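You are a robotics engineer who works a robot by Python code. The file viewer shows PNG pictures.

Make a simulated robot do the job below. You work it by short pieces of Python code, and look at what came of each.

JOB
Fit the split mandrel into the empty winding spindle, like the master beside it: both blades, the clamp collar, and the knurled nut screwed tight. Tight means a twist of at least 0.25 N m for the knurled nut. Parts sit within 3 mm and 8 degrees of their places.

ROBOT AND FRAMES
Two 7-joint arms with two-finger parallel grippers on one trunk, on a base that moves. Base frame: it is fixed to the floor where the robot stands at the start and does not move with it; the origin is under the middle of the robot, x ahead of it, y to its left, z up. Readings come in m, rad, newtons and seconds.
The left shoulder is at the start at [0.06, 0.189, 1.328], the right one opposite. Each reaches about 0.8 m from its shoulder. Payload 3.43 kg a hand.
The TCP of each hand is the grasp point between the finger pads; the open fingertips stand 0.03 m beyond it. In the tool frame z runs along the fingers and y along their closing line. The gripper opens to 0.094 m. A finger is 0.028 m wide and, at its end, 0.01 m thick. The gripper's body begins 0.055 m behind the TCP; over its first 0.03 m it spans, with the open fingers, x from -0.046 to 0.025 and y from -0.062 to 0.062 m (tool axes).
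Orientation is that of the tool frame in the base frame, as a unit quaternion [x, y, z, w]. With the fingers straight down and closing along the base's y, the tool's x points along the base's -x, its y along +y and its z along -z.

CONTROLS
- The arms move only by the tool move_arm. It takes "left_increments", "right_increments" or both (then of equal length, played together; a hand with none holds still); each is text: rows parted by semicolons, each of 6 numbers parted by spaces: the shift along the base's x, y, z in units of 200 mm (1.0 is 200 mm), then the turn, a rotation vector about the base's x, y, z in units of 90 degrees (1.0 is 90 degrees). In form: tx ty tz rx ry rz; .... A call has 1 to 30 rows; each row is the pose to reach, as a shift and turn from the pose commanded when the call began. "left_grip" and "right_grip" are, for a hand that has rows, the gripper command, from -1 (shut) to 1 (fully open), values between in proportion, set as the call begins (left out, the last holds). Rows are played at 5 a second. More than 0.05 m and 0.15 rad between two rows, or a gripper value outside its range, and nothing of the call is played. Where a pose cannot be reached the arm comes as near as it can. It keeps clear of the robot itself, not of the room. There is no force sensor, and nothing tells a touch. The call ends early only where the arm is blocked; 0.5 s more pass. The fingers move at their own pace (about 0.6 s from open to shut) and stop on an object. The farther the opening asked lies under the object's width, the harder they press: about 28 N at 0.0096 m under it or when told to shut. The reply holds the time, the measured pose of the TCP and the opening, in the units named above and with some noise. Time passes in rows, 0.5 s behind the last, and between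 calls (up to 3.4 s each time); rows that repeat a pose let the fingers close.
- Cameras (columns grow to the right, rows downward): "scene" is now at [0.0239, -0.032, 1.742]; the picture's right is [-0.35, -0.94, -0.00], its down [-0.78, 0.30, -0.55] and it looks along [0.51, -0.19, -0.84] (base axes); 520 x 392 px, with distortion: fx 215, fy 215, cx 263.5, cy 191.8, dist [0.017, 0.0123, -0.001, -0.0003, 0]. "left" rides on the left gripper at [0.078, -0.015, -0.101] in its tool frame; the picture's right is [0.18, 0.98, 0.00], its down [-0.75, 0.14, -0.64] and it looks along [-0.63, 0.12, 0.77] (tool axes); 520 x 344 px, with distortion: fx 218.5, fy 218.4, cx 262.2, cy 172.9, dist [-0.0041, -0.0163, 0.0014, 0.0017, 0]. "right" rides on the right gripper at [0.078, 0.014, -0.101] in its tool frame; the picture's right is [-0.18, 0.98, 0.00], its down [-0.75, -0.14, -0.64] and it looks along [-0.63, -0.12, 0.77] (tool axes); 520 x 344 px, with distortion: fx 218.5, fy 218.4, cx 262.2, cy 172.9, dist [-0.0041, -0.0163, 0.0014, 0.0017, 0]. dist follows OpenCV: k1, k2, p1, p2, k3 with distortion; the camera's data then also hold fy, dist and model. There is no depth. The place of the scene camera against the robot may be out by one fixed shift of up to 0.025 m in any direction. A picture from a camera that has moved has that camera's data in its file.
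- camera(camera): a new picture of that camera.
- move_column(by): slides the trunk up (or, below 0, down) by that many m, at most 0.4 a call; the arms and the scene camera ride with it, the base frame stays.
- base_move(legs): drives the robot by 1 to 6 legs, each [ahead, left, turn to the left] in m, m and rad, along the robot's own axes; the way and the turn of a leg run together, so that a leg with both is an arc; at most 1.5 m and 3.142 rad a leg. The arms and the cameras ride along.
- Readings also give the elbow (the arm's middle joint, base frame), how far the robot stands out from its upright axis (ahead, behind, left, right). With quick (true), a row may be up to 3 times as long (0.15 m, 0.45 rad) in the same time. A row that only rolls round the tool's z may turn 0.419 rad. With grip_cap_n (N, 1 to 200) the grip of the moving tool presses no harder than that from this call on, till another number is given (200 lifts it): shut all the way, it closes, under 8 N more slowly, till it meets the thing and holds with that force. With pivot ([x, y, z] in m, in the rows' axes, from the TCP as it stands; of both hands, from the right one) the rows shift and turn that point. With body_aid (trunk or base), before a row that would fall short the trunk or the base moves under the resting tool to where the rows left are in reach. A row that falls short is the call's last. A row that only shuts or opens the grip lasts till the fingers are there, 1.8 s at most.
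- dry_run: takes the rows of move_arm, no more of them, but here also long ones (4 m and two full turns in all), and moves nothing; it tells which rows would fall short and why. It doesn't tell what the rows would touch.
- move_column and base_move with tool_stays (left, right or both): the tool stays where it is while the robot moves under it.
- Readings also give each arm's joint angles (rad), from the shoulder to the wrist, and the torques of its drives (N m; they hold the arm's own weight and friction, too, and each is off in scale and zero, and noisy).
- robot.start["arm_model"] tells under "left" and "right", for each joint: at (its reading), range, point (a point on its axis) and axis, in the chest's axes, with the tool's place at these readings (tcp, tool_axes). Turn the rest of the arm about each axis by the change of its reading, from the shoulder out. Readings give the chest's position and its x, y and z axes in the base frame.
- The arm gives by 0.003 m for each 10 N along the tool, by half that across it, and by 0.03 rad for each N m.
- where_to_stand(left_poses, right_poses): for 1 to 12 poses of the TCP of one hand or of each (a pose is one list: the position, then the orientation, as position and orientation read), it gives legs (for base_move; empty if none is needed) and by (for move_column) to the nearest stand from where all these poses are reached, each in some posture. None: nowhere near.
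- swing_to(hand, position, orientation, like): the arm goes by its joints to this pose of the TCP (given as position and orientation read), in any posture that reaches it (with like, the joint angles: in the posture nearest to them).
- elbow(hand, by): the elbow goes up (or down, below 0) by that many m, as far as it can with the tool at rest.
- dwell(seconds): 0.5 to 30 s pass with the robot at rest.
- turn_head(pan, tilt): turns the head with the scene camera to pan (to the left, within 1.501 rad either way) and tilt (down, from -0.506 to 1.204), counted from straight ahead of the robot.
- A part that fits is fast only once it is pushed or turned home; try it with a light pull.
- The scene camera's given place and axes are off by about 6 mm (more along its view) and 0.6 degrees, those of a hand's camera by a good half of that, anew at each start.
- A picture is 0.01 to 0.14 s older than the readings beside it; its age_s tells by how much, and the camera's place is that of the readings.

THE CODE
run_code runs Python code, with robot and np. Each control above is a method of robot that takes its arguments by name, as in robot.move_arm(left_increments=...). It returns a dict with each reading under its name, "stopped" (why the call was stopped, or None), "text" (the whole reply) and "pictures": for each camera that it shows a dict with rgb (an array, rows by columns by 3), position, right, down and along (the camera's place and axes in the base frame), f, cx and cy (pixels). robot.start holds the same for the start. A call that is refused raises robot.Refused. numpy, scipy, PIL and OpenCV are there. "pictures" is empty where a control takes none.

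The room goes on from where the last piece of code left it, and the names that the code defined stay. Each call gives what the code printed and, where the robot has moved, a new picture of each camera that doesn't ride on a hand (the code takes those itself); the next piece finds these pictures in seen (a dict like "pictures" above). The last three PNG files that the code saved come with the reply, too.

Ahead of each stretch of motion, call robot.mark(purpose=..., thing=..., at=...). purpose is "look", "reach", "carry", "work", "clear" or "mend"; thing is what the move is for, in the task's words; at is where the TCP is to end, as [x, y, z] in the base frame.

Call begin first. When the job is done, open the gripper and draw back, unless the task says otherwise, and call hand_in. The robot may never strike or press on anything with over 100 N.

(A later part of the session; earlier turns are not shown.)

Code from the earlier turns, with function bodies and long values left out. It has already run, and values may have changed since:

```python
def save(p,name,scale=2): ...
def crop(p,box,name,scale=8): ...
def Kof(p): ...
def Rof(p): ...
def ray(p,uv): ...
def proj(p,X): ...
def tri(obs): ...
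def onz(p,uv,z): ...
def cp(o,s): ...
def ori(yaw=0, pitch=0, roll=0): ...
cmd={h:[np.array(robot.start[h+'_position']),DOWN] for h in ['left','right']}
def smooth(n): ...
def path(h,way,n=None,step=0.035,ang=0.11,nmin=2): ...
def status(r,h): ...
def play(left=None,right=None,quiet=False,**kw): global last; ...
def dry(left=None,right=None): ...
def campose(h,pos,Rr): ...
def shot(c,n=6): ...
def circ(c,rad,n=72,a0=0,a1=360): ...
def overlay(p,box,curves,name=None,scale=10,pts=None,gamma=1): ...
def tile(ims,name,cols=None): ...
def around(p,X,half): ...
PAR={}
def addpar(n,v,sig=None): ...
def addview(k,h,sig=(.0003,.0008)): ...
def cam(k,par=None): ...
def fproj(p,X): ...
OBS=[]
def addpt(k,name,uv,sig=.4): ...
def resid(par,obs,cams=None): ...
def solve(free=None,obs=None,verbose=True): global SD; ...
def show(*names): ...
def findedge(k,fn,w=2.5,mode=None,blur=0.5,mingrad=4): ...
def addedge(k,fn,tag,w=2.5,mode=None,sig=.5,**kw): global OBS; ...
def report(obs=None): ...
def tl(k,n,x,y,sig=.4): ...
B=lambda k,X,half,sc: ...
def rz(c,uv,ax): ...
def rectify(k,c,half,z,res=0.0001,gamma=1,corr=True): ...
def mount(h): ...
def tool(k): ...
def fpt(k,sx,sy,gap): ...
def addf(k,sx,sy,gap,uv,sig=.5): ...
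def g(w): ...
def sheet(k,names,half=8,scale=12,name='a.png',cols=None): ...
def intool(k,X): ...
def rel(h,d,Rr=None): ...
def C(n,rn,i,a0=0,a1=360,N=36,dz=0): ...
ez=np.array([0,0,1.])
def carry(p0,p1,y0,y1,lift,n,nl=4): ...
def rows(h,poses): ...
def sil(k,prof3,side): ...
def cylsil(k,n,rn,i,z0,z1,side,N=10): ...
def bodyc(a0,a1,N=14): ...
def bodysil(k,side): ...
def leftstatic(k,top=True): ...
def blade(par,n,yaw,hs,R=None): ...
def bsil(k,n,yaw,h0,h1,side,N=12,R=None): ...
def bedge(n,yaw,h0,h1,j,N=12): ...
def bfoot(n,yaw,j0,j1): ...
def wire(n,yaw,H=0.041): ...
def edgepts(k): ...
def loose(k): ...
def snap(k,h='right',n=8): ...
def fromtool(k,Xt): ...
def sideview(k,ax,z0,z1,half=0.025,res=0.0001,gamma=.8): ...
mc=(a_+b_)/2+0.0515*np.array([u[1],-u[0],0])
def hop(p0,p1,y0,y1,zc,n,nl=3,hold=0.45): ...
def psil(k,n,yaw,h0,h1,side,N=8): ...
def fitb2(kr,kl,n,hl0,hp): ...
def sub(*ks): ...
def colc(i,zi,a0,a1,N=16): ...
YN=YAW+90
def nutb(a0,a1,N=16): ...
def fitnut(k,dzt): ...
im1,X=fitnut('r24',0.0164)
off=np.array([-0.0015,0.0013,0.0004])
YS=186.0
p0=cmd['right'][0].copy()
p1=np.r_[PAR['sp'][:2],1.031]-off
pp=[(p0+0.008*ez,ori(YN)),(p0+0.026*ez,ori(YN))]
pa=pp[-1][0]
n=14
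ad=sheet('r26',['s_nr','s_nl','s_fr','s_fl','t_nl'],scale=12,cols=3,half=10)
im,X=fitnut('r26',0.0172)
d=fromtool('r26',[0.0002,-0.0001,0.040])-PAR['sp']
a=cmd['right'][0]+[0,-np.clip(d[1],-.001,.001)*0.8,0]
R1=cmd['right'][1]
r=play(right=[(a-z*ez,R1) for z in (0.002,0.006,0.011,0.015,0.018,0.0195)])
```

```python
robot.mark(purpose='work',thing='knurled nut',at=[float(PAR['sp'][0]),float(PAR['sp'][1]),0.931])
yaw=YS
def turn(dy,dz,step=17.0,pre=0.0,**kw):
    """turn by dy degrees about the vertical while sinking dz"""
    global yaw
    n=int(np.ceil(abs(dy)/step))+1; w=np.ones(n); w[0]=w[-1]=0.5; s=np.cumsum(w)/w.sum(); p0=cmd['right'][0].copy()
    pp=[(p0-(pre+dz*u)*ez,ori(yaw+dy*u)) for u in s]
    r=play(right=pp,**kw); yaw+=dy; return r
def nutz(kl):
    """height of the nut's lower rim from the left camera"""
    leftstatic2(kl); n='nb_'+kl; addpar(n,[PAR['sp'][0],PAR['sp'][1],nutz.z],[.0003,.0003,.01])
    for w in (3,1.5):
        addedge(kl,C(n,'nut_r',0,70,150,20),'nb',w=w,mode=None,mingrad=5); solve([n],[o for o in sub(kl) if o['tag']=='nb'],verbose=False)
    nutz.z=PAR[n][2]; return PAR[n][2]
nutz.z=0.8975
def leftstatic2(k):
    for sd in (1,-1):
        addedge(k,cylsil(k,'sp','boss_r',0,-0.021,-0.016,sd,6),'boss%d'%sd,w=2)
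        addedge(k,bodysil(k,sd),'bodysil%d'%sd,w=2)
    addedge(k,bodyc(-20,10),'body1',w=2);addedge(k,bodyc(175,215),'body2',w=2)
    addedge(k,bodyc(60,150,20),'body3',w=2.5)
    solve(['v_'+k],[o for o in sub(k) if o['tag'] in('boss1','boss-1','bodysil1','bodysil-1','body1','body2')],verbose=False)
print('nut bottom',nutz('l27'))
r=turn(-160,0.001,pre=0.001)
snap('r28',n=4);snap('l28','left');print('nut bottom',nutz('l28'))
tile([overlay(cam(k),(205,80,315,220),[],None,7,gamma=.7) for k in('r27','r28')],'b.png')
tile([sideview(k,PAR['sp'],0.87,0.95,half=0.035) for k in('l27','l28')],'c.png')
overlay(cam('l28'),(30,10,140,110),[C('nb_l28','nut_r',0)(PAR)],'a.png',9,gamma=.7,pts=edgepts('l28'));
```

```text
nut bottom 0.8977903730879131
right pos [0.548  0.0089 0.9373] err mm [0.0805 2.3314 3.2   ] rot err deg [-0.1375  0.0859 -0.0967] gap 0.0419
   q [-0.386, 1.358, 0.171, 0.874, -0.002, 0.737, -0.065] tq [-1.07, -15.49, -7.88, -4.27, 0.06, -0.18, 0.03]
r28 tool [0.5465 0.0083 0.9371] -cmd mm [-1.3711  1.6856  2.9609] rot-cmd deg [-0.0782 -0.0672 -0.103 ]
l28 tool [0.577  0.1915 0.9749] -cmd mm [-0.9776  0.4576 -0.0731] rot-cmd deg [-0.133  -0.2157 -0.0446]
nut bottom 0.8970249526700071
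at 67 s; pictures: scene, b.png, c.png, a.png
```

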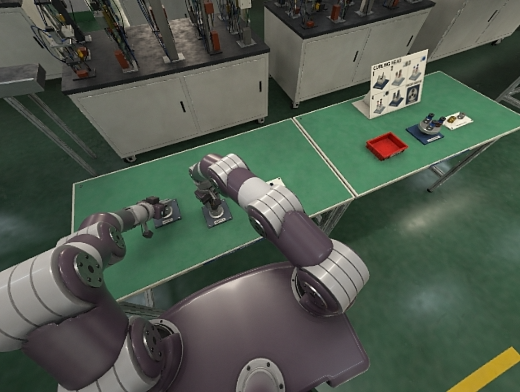

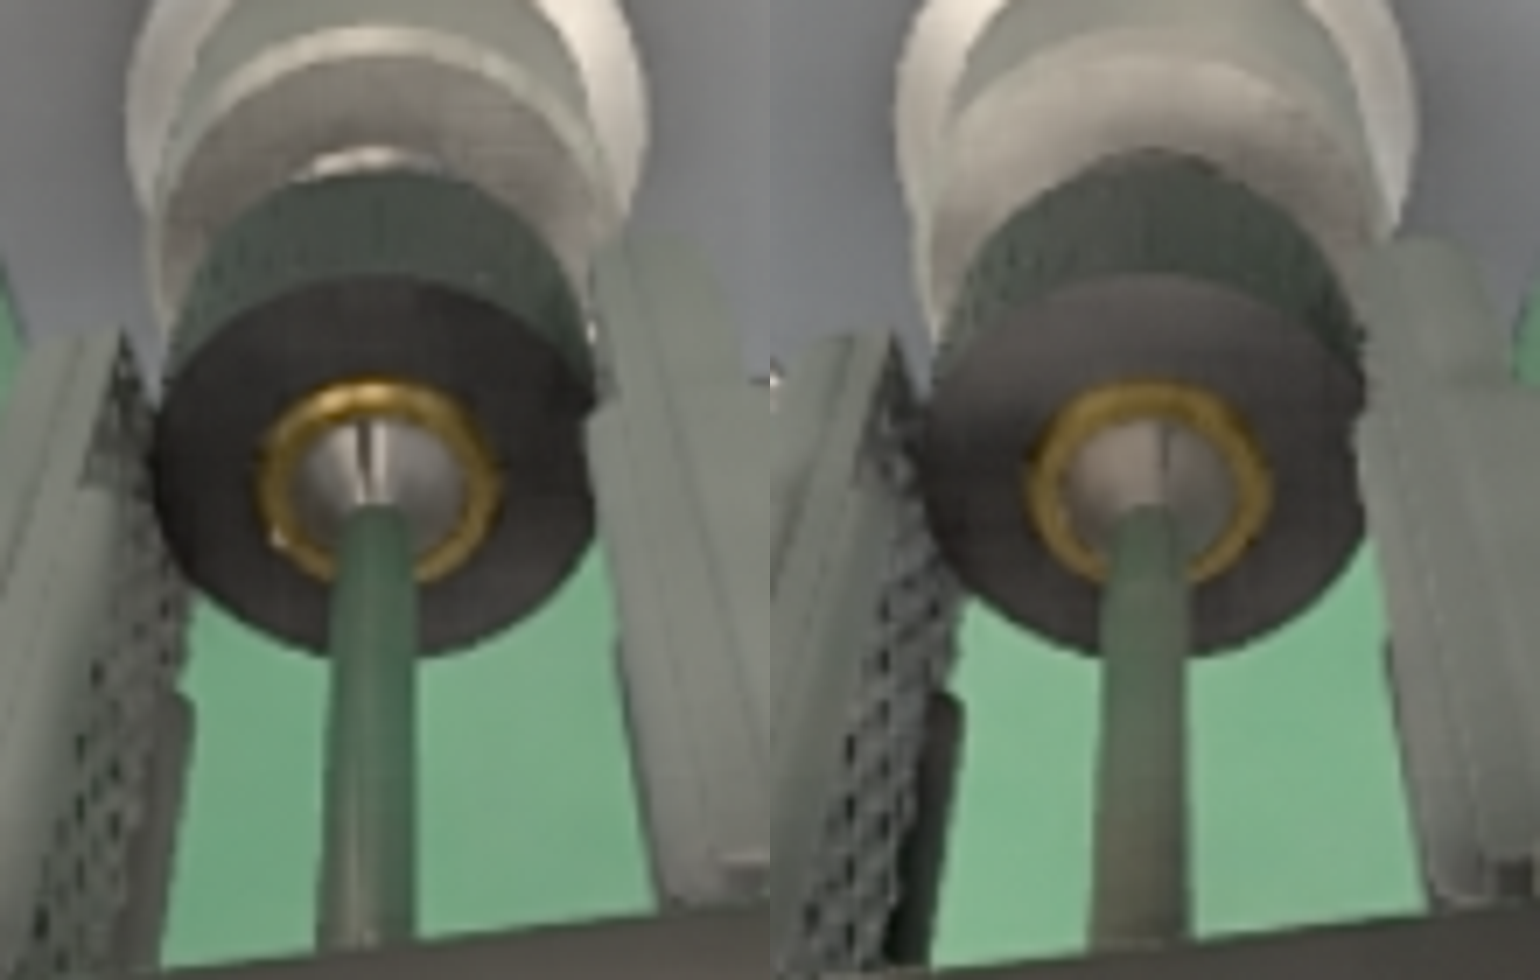

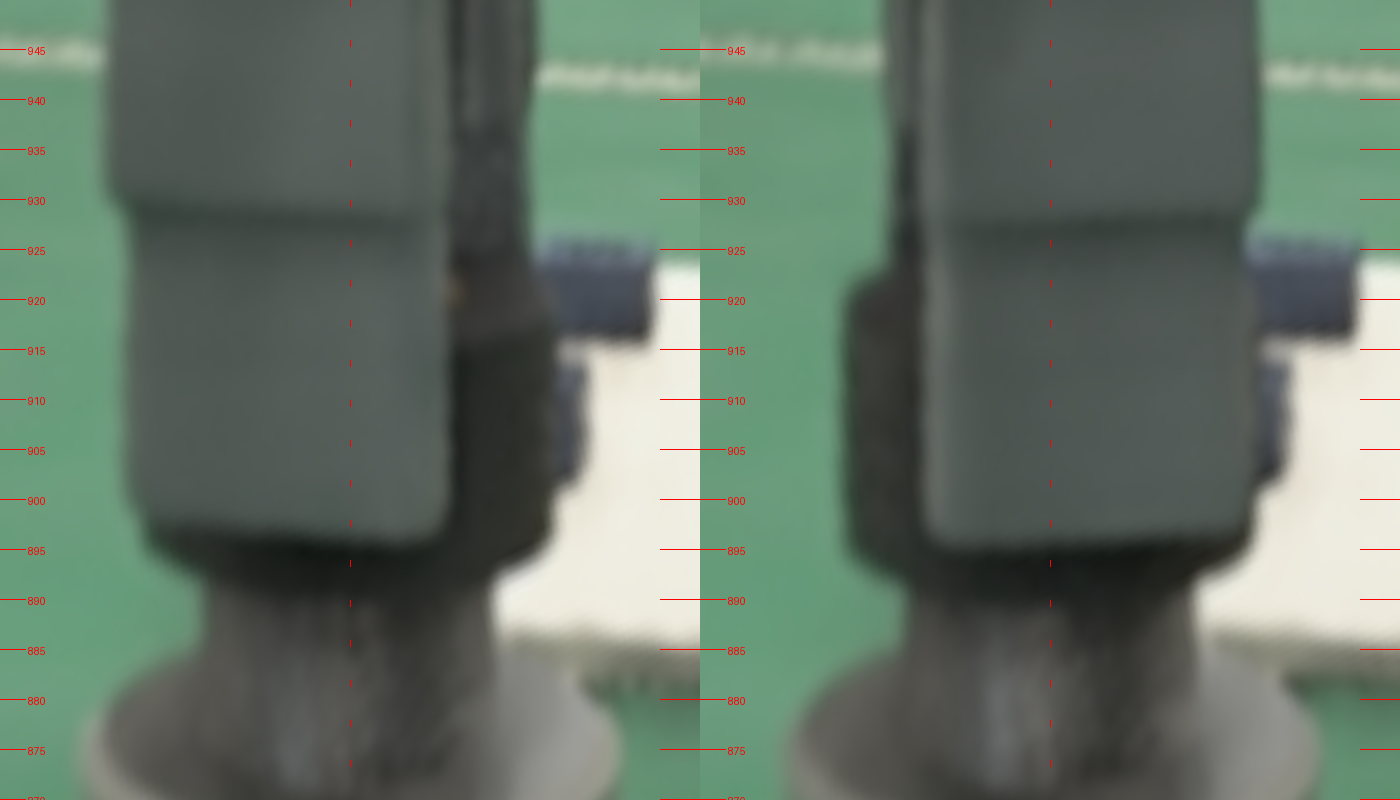

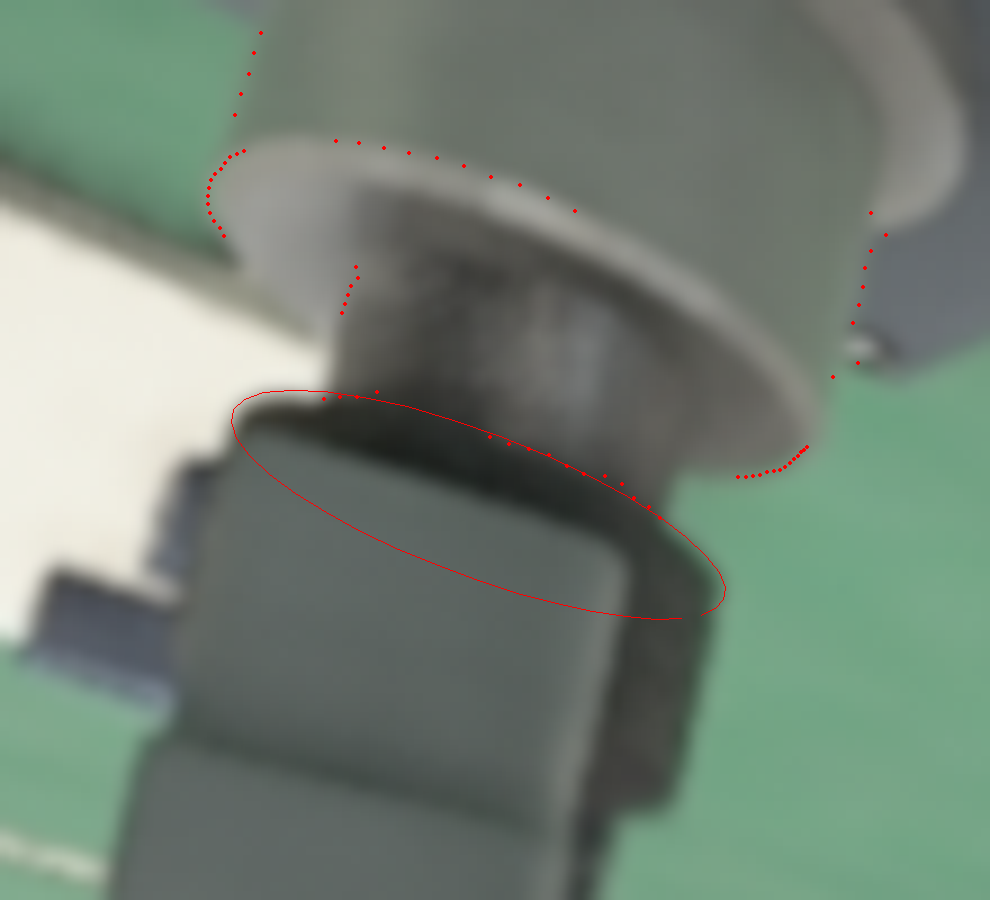

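```python
r=turn(-165,0.0008)
snap('r29',n=4);snap('l29','left');print('nut bottom',nutz('l29'))
tile([overlay(cam(k),(205,80,315,220),[],None,7,gamma=.7) for k in('r28','r29')],'b.png')
tile([sideview(k,PAR['sp'],0.87,0.95,half=0.035) for k in('l28','l29')],'c.png')
print([l for l in r['text'].split('\n') if 'allow' in l])
```

```text
right pos [0.547  0.0089 0.9366] err mm [-0.9195  2.3314  3.3   ] rot err deg [-0.1073 -0.0401  0.0719] gap 0.0419
   q [-0.386, 1.351, 0.19, 0.86, 0.0, 0.737, 2.81] tq [-0.93, -15.23, -7.59, -4.23, 0.14, -0.19, 0.07]
r29 tool [0.5455 0.0097 0.936 ] -cmd mm [-2.3971  3.1223  2.731 ] rot-cmd deg [ 0.0554  0.1423 -0.1057]
l29 tool [0.577  0.1914 0.9749] -cmd mm [-0.9826  0.445  -0.0598] rot-cmd deg [-0.135  -0.2214 -0.0507]
nut bottom 0.8964542774119516
["right joints allow a turn about the tool's z of: [0.175, -5.76]"]
at 69 s; pictures: scene, b.png, c.png
```

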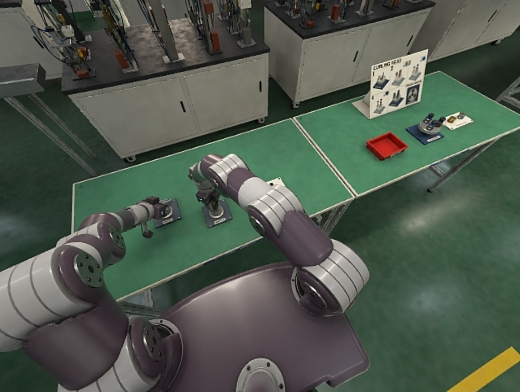

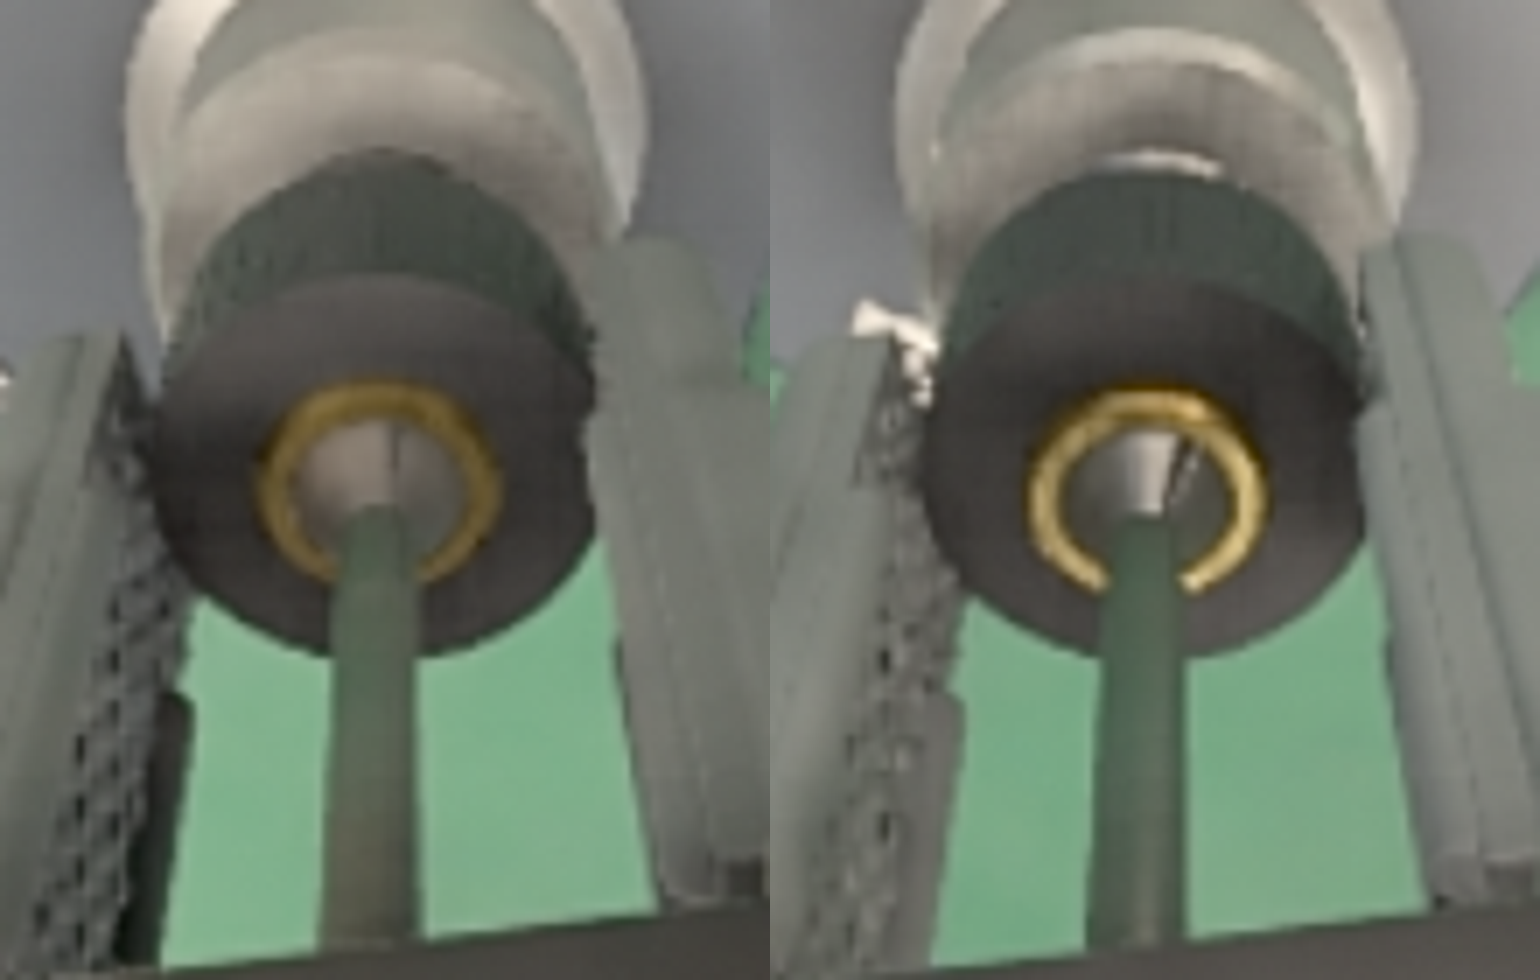

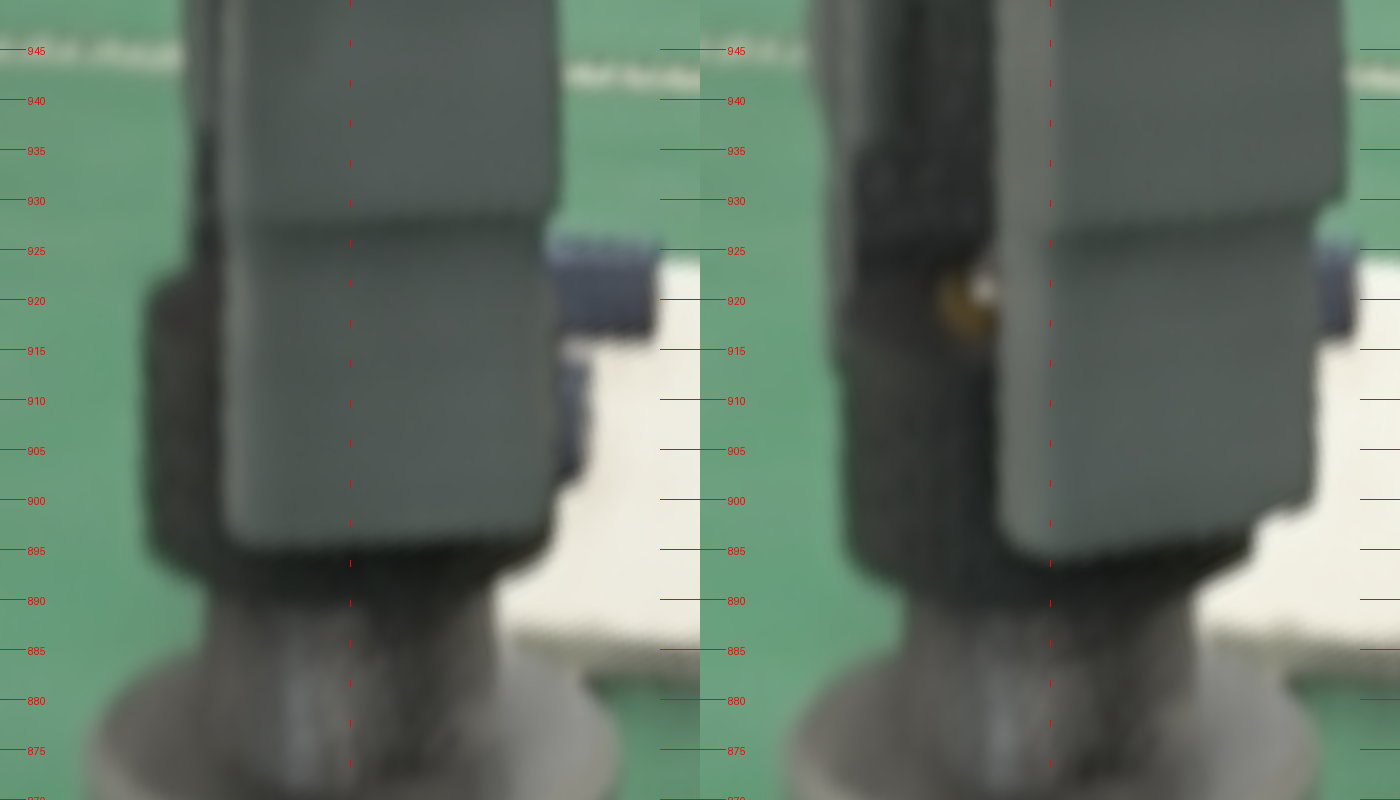

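```python
def unwind(to,zcmd,dxy=(0,0)):
    global yaw
    p0=cmd['right'][0].copy(); p1=np.array([p0[0]+dxy[0],p0[1]+dxy[1],zcmd]); dy=to-yaw
    n=int(np.ceil(abs(dy)/22.0))+1; w=np.ones(n); w[0]=w[-1]=0.5; s=np.cumsum(w)/w.sum()
    pp=[(p0,ori(yaw))]+[(p0+(p1-p0)*min(1,u*4),ori(yaw+dy*u)) for u in s]
    r=play(right=pp,right_grip=g(0.054)); yaw=to; return r
r=unwind(YS,0.9357)
snap('r30',n=6);snap('l30','left');print('nut bottom',nutz('l30'))
def fitnut2(k,dzt=0.017):
    n='nt_'+k; addpar(n,fromtool(k,[0,0,dzt]),[.003,.003,.002]); m='ct_'+k
    Rt=tool(k)[1]; a=np.degrees(np.arctan2(-Rt[1,0],-Rt[0,0]))
    for it in range(3):
        w=2.5 if it==0 else 1.5
        addedge(k,C(n,'nut_r',0,a-60,a-20,10),'nut_o1',w=w);addedge(k,C(n,'nut_r',0,a+20,a+60,10),'nut_o2',w=w)
        addedge(k,C(n,'nut_r',0,a+125,a+150,8,dz=-0.0225),'nut_b1',w=w);addedge(k,C(n,'nut_r',0,a+205,a+230,8,dz=-0.0225),'nut_b2',w=w)
        solve([n],[o for o in sub(k) if o['tag'].startswith('nut_')],verbose=False)
    X=intool(k,PAR[n]);print(k,'nut top in tool',X*1000,SD[n]*1000)
    # collar top ring on the same axis
    addpar(m,[0.001],[.01])
    def ring(i,a0,a1): return lambda par:circ(par[n]+[0,0,par[m][0]],par['col_r'][i],12,a0,a1)
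    PAR[m][0]=fitnut2.h
    for w in (2,1.2):
        addedge(k,ring(0,a-80,a-30),'c1',w=w);addedge(k,ring(0,a+30,a+80),'c2',w=w)
        solve([m],[o for o in sub(k) if o['tag'] in('c1','c2')],verbose=False)
    fitnut2.h=PAR[m][0];print('collar top above nut top mm',PAR[m][0]*1000)
    c=cam(k);return overlay(c,(205,80,315,220),[C(n,'nut_r',0)(PAR),ring(0,0,359)(PAR),C(n,'nut_r',0,dz=-.0225)(PAR)],None,7,gamma=.7,pts=edgepts(k)),X
fitnut2.h=0.0
for k in ['r27','r28','r29']: fitnut2(k)
im,X=fitnut2('r30'); im.save('a.png')
tile([sideview('l30',PAR['sp'],0.87,0.95,half=0.035),sideview('l30',mc,0.87,0.95,half=0.035)],'c.png')
```

```text
right pos [0.547  0.0092 0.937 ] err mm [-0.9195  2.6314  1.3   ] rot err deg [-0.3492  0.0964 -0.1551] gap 0.0535
   q [-0.386, 1.339, 0.216, 0.841, -0.007, 0.745, -2.854] tq [-0.48, -17.35, -8.78, -4.24, -0.12, -0.23, 0.06]
r30 tool [0.5463 0.0072 0.9364] -cmd mm [-1.5845  0.6393  0.6825] rot-cmd deg [-0.2583  0.2252 -0.1909]
l30 tool [0.5772 0.1916 0.9748] -cmd mm [-0.783   0.6482 -0.1747] rot-cmd deg [-0.1415 -0.2102 -0.0482]
nut bottom 0.8964013703031727
r27 nut top in tool [ 0.3327 -0.0851 17.5798] [0.2108 0.0983 0.3173]
collar top above nut top mm 2.115628473297675
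r28 nut top in tool [ 0.2894 -0.1012 17.6608] [0.1942 0.104  0.3067]
collar top above nut top mm 2.2366298549716563
r29 nut top in tool [ 0.2332 -0.1624 17.6607] [0.1795 0.1274 0.3059]
collar top above nut top mm 3.136243814475393
r30 nut top in tool [-0.0017 -1.2673 18.1577] [0.2002 0.0961 0.308 ]
collar top above nut top mm 3.387246661459273
at 74 s; pictures: scene, a.png, c.png
```

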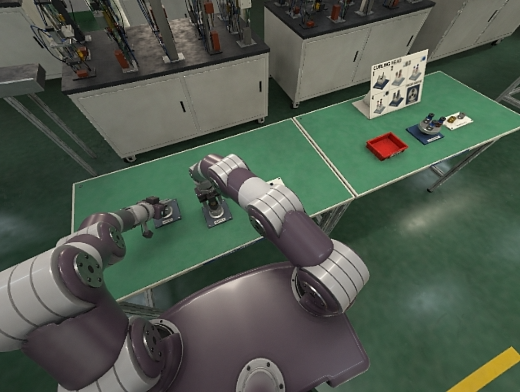

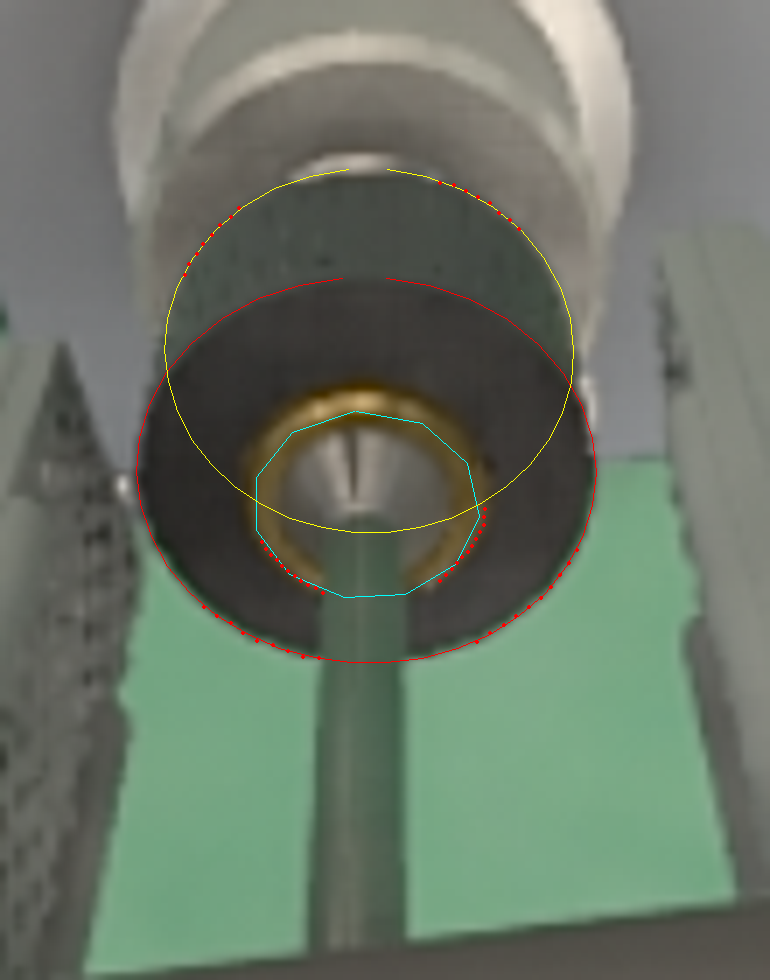

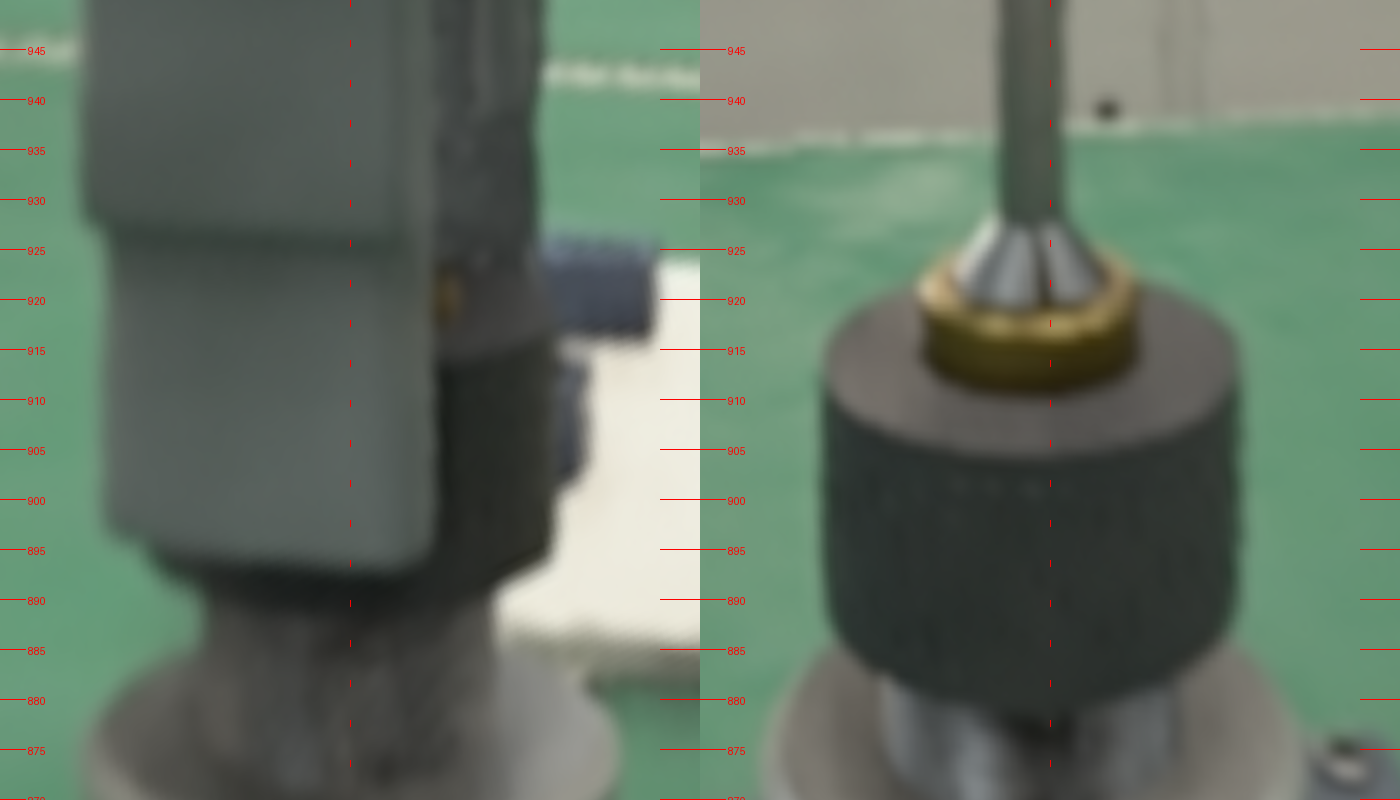

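```python
def stroke(dy,dz,pre=0.0005,dxy=(0,0),step=17.0,grip=True,**kw):
    global yaw
    p0=cmd['right'][0].copy(); pa=p0+[dxy[0],dxy[1],0]
    n=int(np.ceil(abs(dy)/step))+1; w=np.ones(n); w[0]=w[-1]=0.5; s=np.cumsum(w)/w.sum()
    pp=([(p0,ori(yaw))] if grip else [])+[(pa-(pre+dz*u)*ez,ori(yaw+dy*u)) for u in s]
    r=play(right=pp,**(dict(right_grip=-1) if grip else {}),**kw); yaw+=dy; return r
r=stroke(-325,0.002,dxy=(0,0.001))
snap('r31',n=4);snap('l31','left');print('nut bottom',nutz('l31'))
im,X=fitnut2('r31',0.018); im.save('a.png')
tile([sideview(k,PAR['sp'],0.87,0.95,half=0.035) for k in('l29','l31')],'c.png')
```

```text
right pos [0.5466 0.0071 0.9351] err mm [-1.3195 -0.4686  1.9   ] rot err deg [ 0.      0.     -0.1428] gap 0.0417
   q [-0.387, 1.37, 0.164, 0.874, -0.003, 0.731, 2.815] tq [-0.78, -15.04, -7.71, -4.18, 0.12, -0.13, 0.07]
r31 tool [0.546  0.0096 0.9351] -cmd mm [-1.9236  2.0062  1.9108] rot-cmd deg [-0.1335  0.0145 -0.0354]
l31 tool [0.577  0.1916 0.9749] -cmd mm [-0.977   0.5572 -0.0667] rot-cmd deg [-0.1343 -0.2182 -0.0446]
nut bottom 0.8948998732463479
r31 nut top in tool [ 0.4474 -0.1096 18.255 ] [0.178  0.1279 0.3073]
collar top above nut top mm 4.527853387205627
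at 79 s; pictures: scene, a.png, c.png
```

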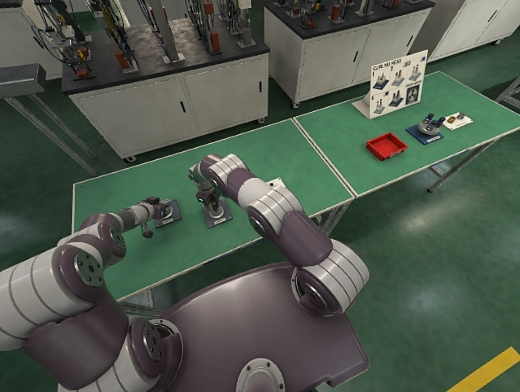

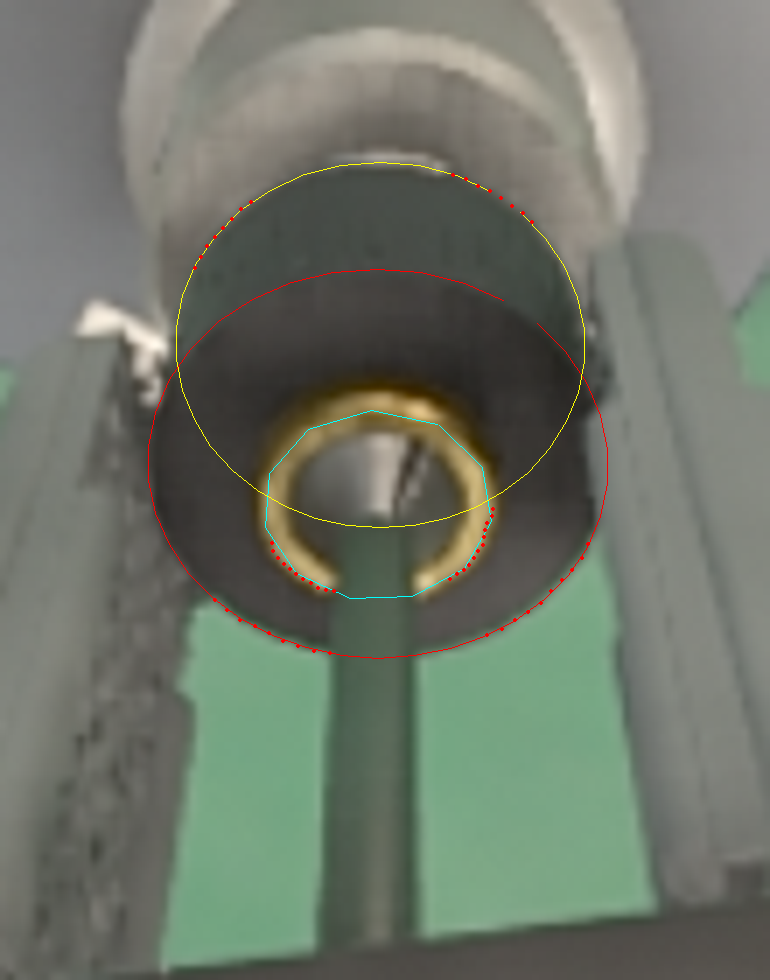

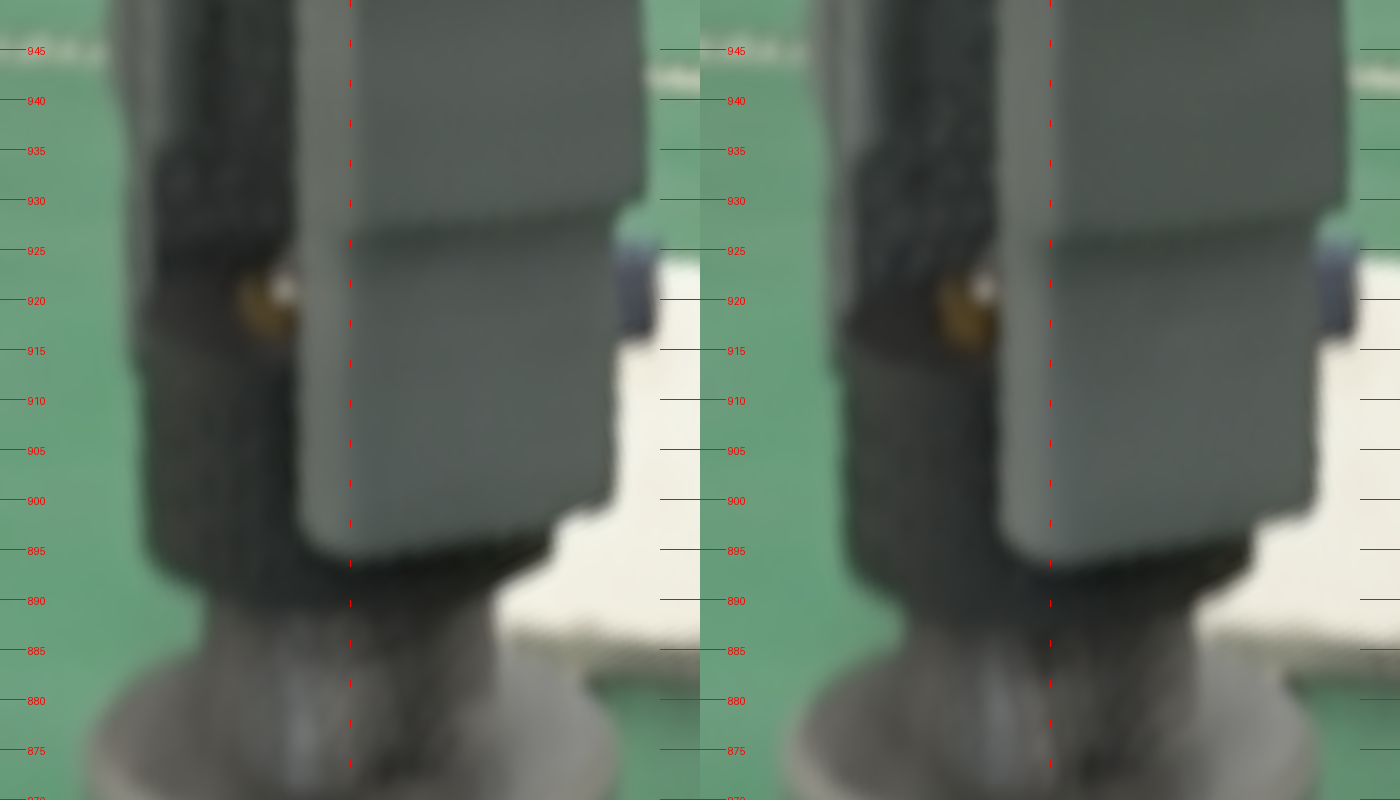

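```python
def master_nut(kl):
    n='mn_'+kl; addpar(n,[mc[0],mc[1],0.891],[.003,.003,.01]); t='mt_'+kl; addpar(t,[0.0225],[.005])
    for w in (3,1.5):
        for sd in (1,-1): addedge(kl,cylsil(kl,n,'nut_r',0,0.004,0.02,sd),'ms%d'%sd,w=w)
        addedge(kl,C(n,'nut_r',0,120,230,24),'mb',w=w)
        addedge(kl,lambda par:circ(par[n]+[0,0,par[t][0]],par['nut_r'][0],20,130,220),'mt',w=w)
        solve([n,t],[o for o in sub(kl) if o['tag'] in('ms1','ms-1','mb','mt')],verbose=False)
    show(n,t)
master_nut('l1b')
r=unwind(YS,0.9341)
snap('r32',n=4); im,X=fitnut2('r32',0.018)
d=tool('r32')[1]@np.array([X[0],X[1],0]); print('shift',d)
r=stroke(-325,0.00135,pre=0.0003,dxy=np.clip(0.6*d[:2],-.001,.001),grip_cap_n=16)
snap('r33',n=4);snap('l33','left');print('nut bottom',nutz('l33'))
im,X=fitnut2('r33',0.018); im.save('a.png')
tile([sideview('l33',PAR['sp'],0.87,0.95,half=0.035),sideview('l33',mc,0.87,0.95,half=0.035)],'c.png')
```

```text
mn_l1b [631.3  234.19 891.71] +- [0.59 0.08 0.42]
mt_l1b [22.71] +- [0.16]
right pos [0.5459 0.0099 0.936 ] err mm [-2.0195  2.3314  1.9   ] rot err deg [-0.4635  0.0904  0.1881] gap 0.0536
   q [-0.387, 1.361, 0.195, 0.841, -0.007, 0.744, -2.857] tq [-0.42, -16.31, -8.68, -4.77, 0.01, -0.09, 0.07]
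r32 tool [0.5474 0.0088 0.9344] -cmd mm [-0.4748  1.2482  0.2732] rot-cmd deg [-0.2013  0.141   0.1656]
r32 nut top in tool [ 0.0948  0.1416 17.6371] [0.2051 0.0967 0.3116]
collar top above nut top mm 4.8124956939629
shift [ 0.0001 -0.0001  0.    ]
right pos [0.5459 0.0092 0.9338] err mm [-2.0852  1.7097  1.35  ] rot err deg [-0.0802  0.2146 -0.0354] gap 0.0415
   q [-0.386, 1.354, 0.22, 0.822, 0.002, 0.745, 2.806] tq [-0.89, -16.85, -8.83, -4.7, 0.0, -0.23, -0.1]
r33 tool [0.5452 0.0088 0.9339] -cmd mm [-2.8097  1.3312  1.4802] rot-cmd deg [0.0717 0.235  0.0604]
l33 tool [0.5772 0.1916 0.9748] -cmd mm [-0.7793  0.5569 -0.1818] rot-cmd deg [-0.137  -0.209  -0.0443]
nut bottom 0.8937448349490059
r33 nut top in tool [ 0.4527 -0.0903 17.4412] [0.1866 0.1284 0.3094]
collar top above nut top mm 5.83688189634964
at 88 s; pictures: scene, a.png, c.png
```

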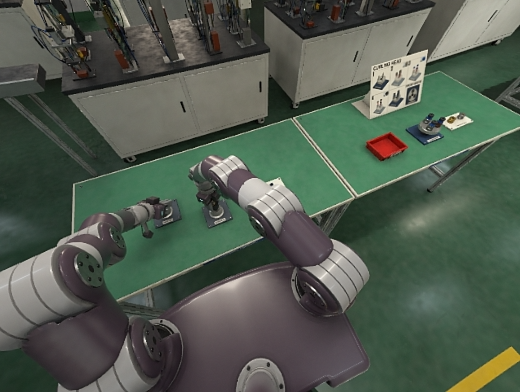

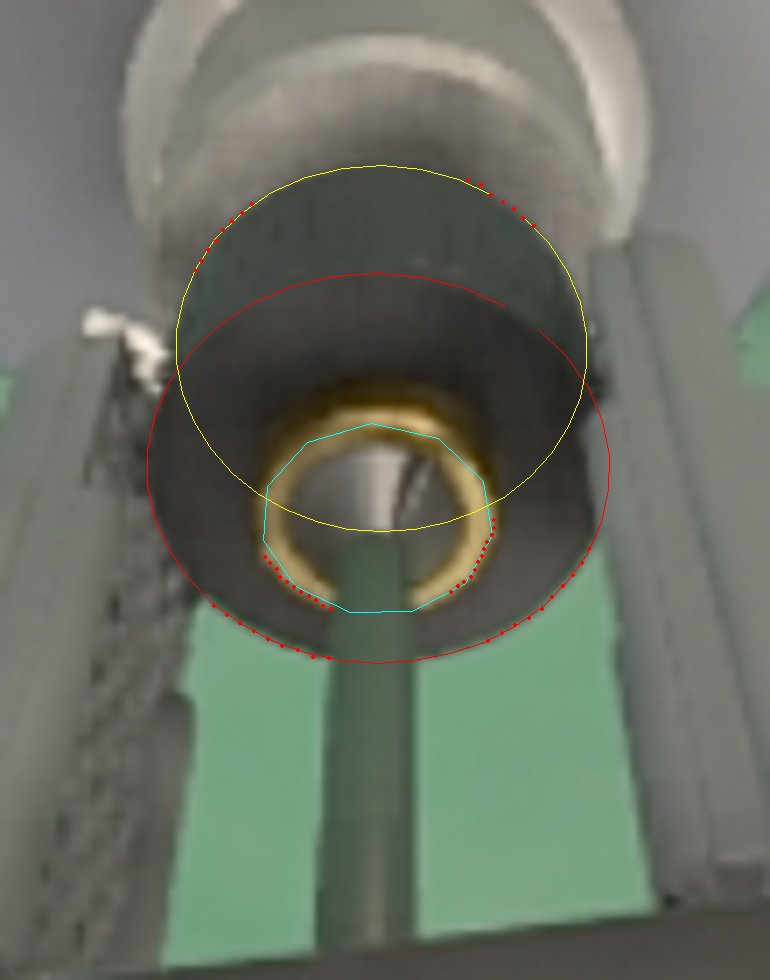

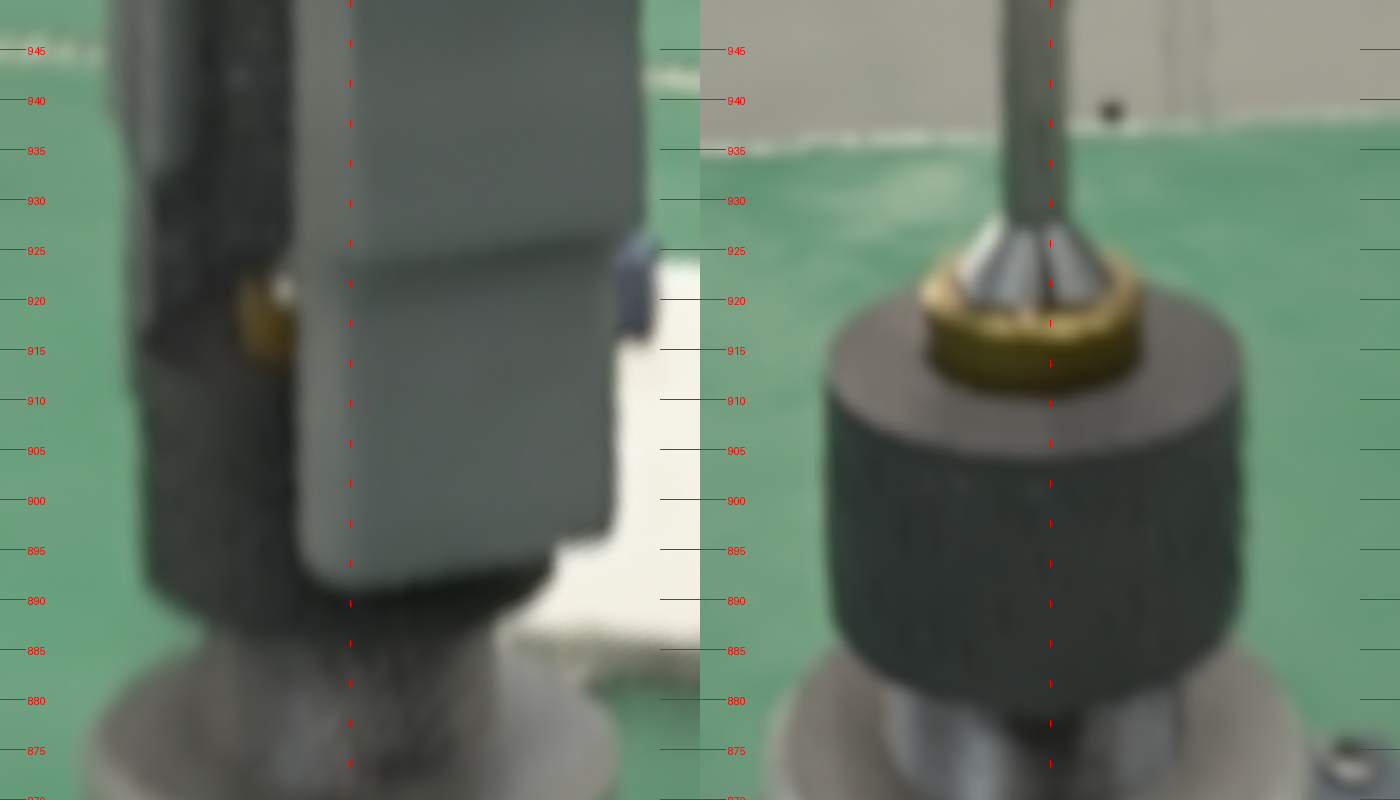

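```python
r=unwind(YS,0.9328)
snap('r34',n=4); im,X=fitnut2('r34',0.018)
d=tool('r34')[1]@np.array([X[0],X[1],0]); print('shift',d)
r=stroke(-215,0.0009,pre=0.0003,dxy=np.clip(0.6*d[:2],-.001,.001))
if abs(r['right_joint torques'][6]-0.04)<0.2:
    r=stroke(-110,0.00045,pre=0,grip=False)
snap('r35',n=4);snap('l35','left');print('nut bottom',nutz('l35'))
im,X=fitnut2('r35',0.018); im.save('a.png')
tile([sideview('l35',PAR['sp'],0.87,0.95,half=0.035),sideview('l35',mc,0.87,0.95,half=0.035)],'c.png')
```

```text
right pos [0.5459 0.0095 0.9341] err mm [-2.0852  2.0097  1.3   ] rot err deg [0.0965 0.3495 0.3088] gap 0.0541
   q [-0.384, 1.375, 0.176, 0.853, 0.005, 0.737, -2.869] tq [-0.16, -16.96, -8.47, -4.55, -0.01, -0.14, 0.05]
r34 tool [0.5452 0.0101 0.9338] -cmd mm [-2.7966  2.6138  1.0375] rot-cmd deg [0.1984 0.2288 0.1763]
r34 nut top in tool [ 0.4973  0.4118 17.639 ] [0.2144 0.0984 0.3191]
collar top above nut top mm 6.161084776162448
shift [ 0.0005 -0.0004 -0.    ]
right pos [0.5468 0.0089 0.9322] err mm [-1.5084  1.6232  0.6   ] rot err deg [-0.0822  0.1396 -0.073 ] gap 0.0406
   q [-0.386, 1.374, 0.194, 0.833, 0.002, 0.742, 0.892] tq [0.69, -17.59, -9.55, -5.74, -0.19, -0.67, 0.06]
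right pos [0.5471 0.0089 0.9317] err mm [-1.2084  1.6232  0.55  ] rot err deg [ 0.1074  0.0401 -0.2502] gap 0.0406
   q [-0.384, 1.37, 0.202, 0.827, 0.003, 0.738, 2.81] tq [0.05, -17.33, -9.81, -5.6, -0.35, -0.73, 0.09]
r35 tool [0.5465 0.009  0.9337] -cmd mm [-1.8495  1.7715  2.5549] rot-cmd deg [ 0.1428  0.0873 -0.1925]
l35 tool [0.5769 0.1917 0.975 ] -cmd mm [-1.0806  0.743  -0.038 ] rot-cmd deg [-0.1512 -0.2238 -0.0495]
nut bottom 0.8923158202967225
r35 nut top in tool [ 0.1317 -0.123  17.69  ] [0.1795 0.1273 0.3066]
collar top above nut top mm 7.067731871865137
at 98 s; pictures: scene, a.png, c.png
```

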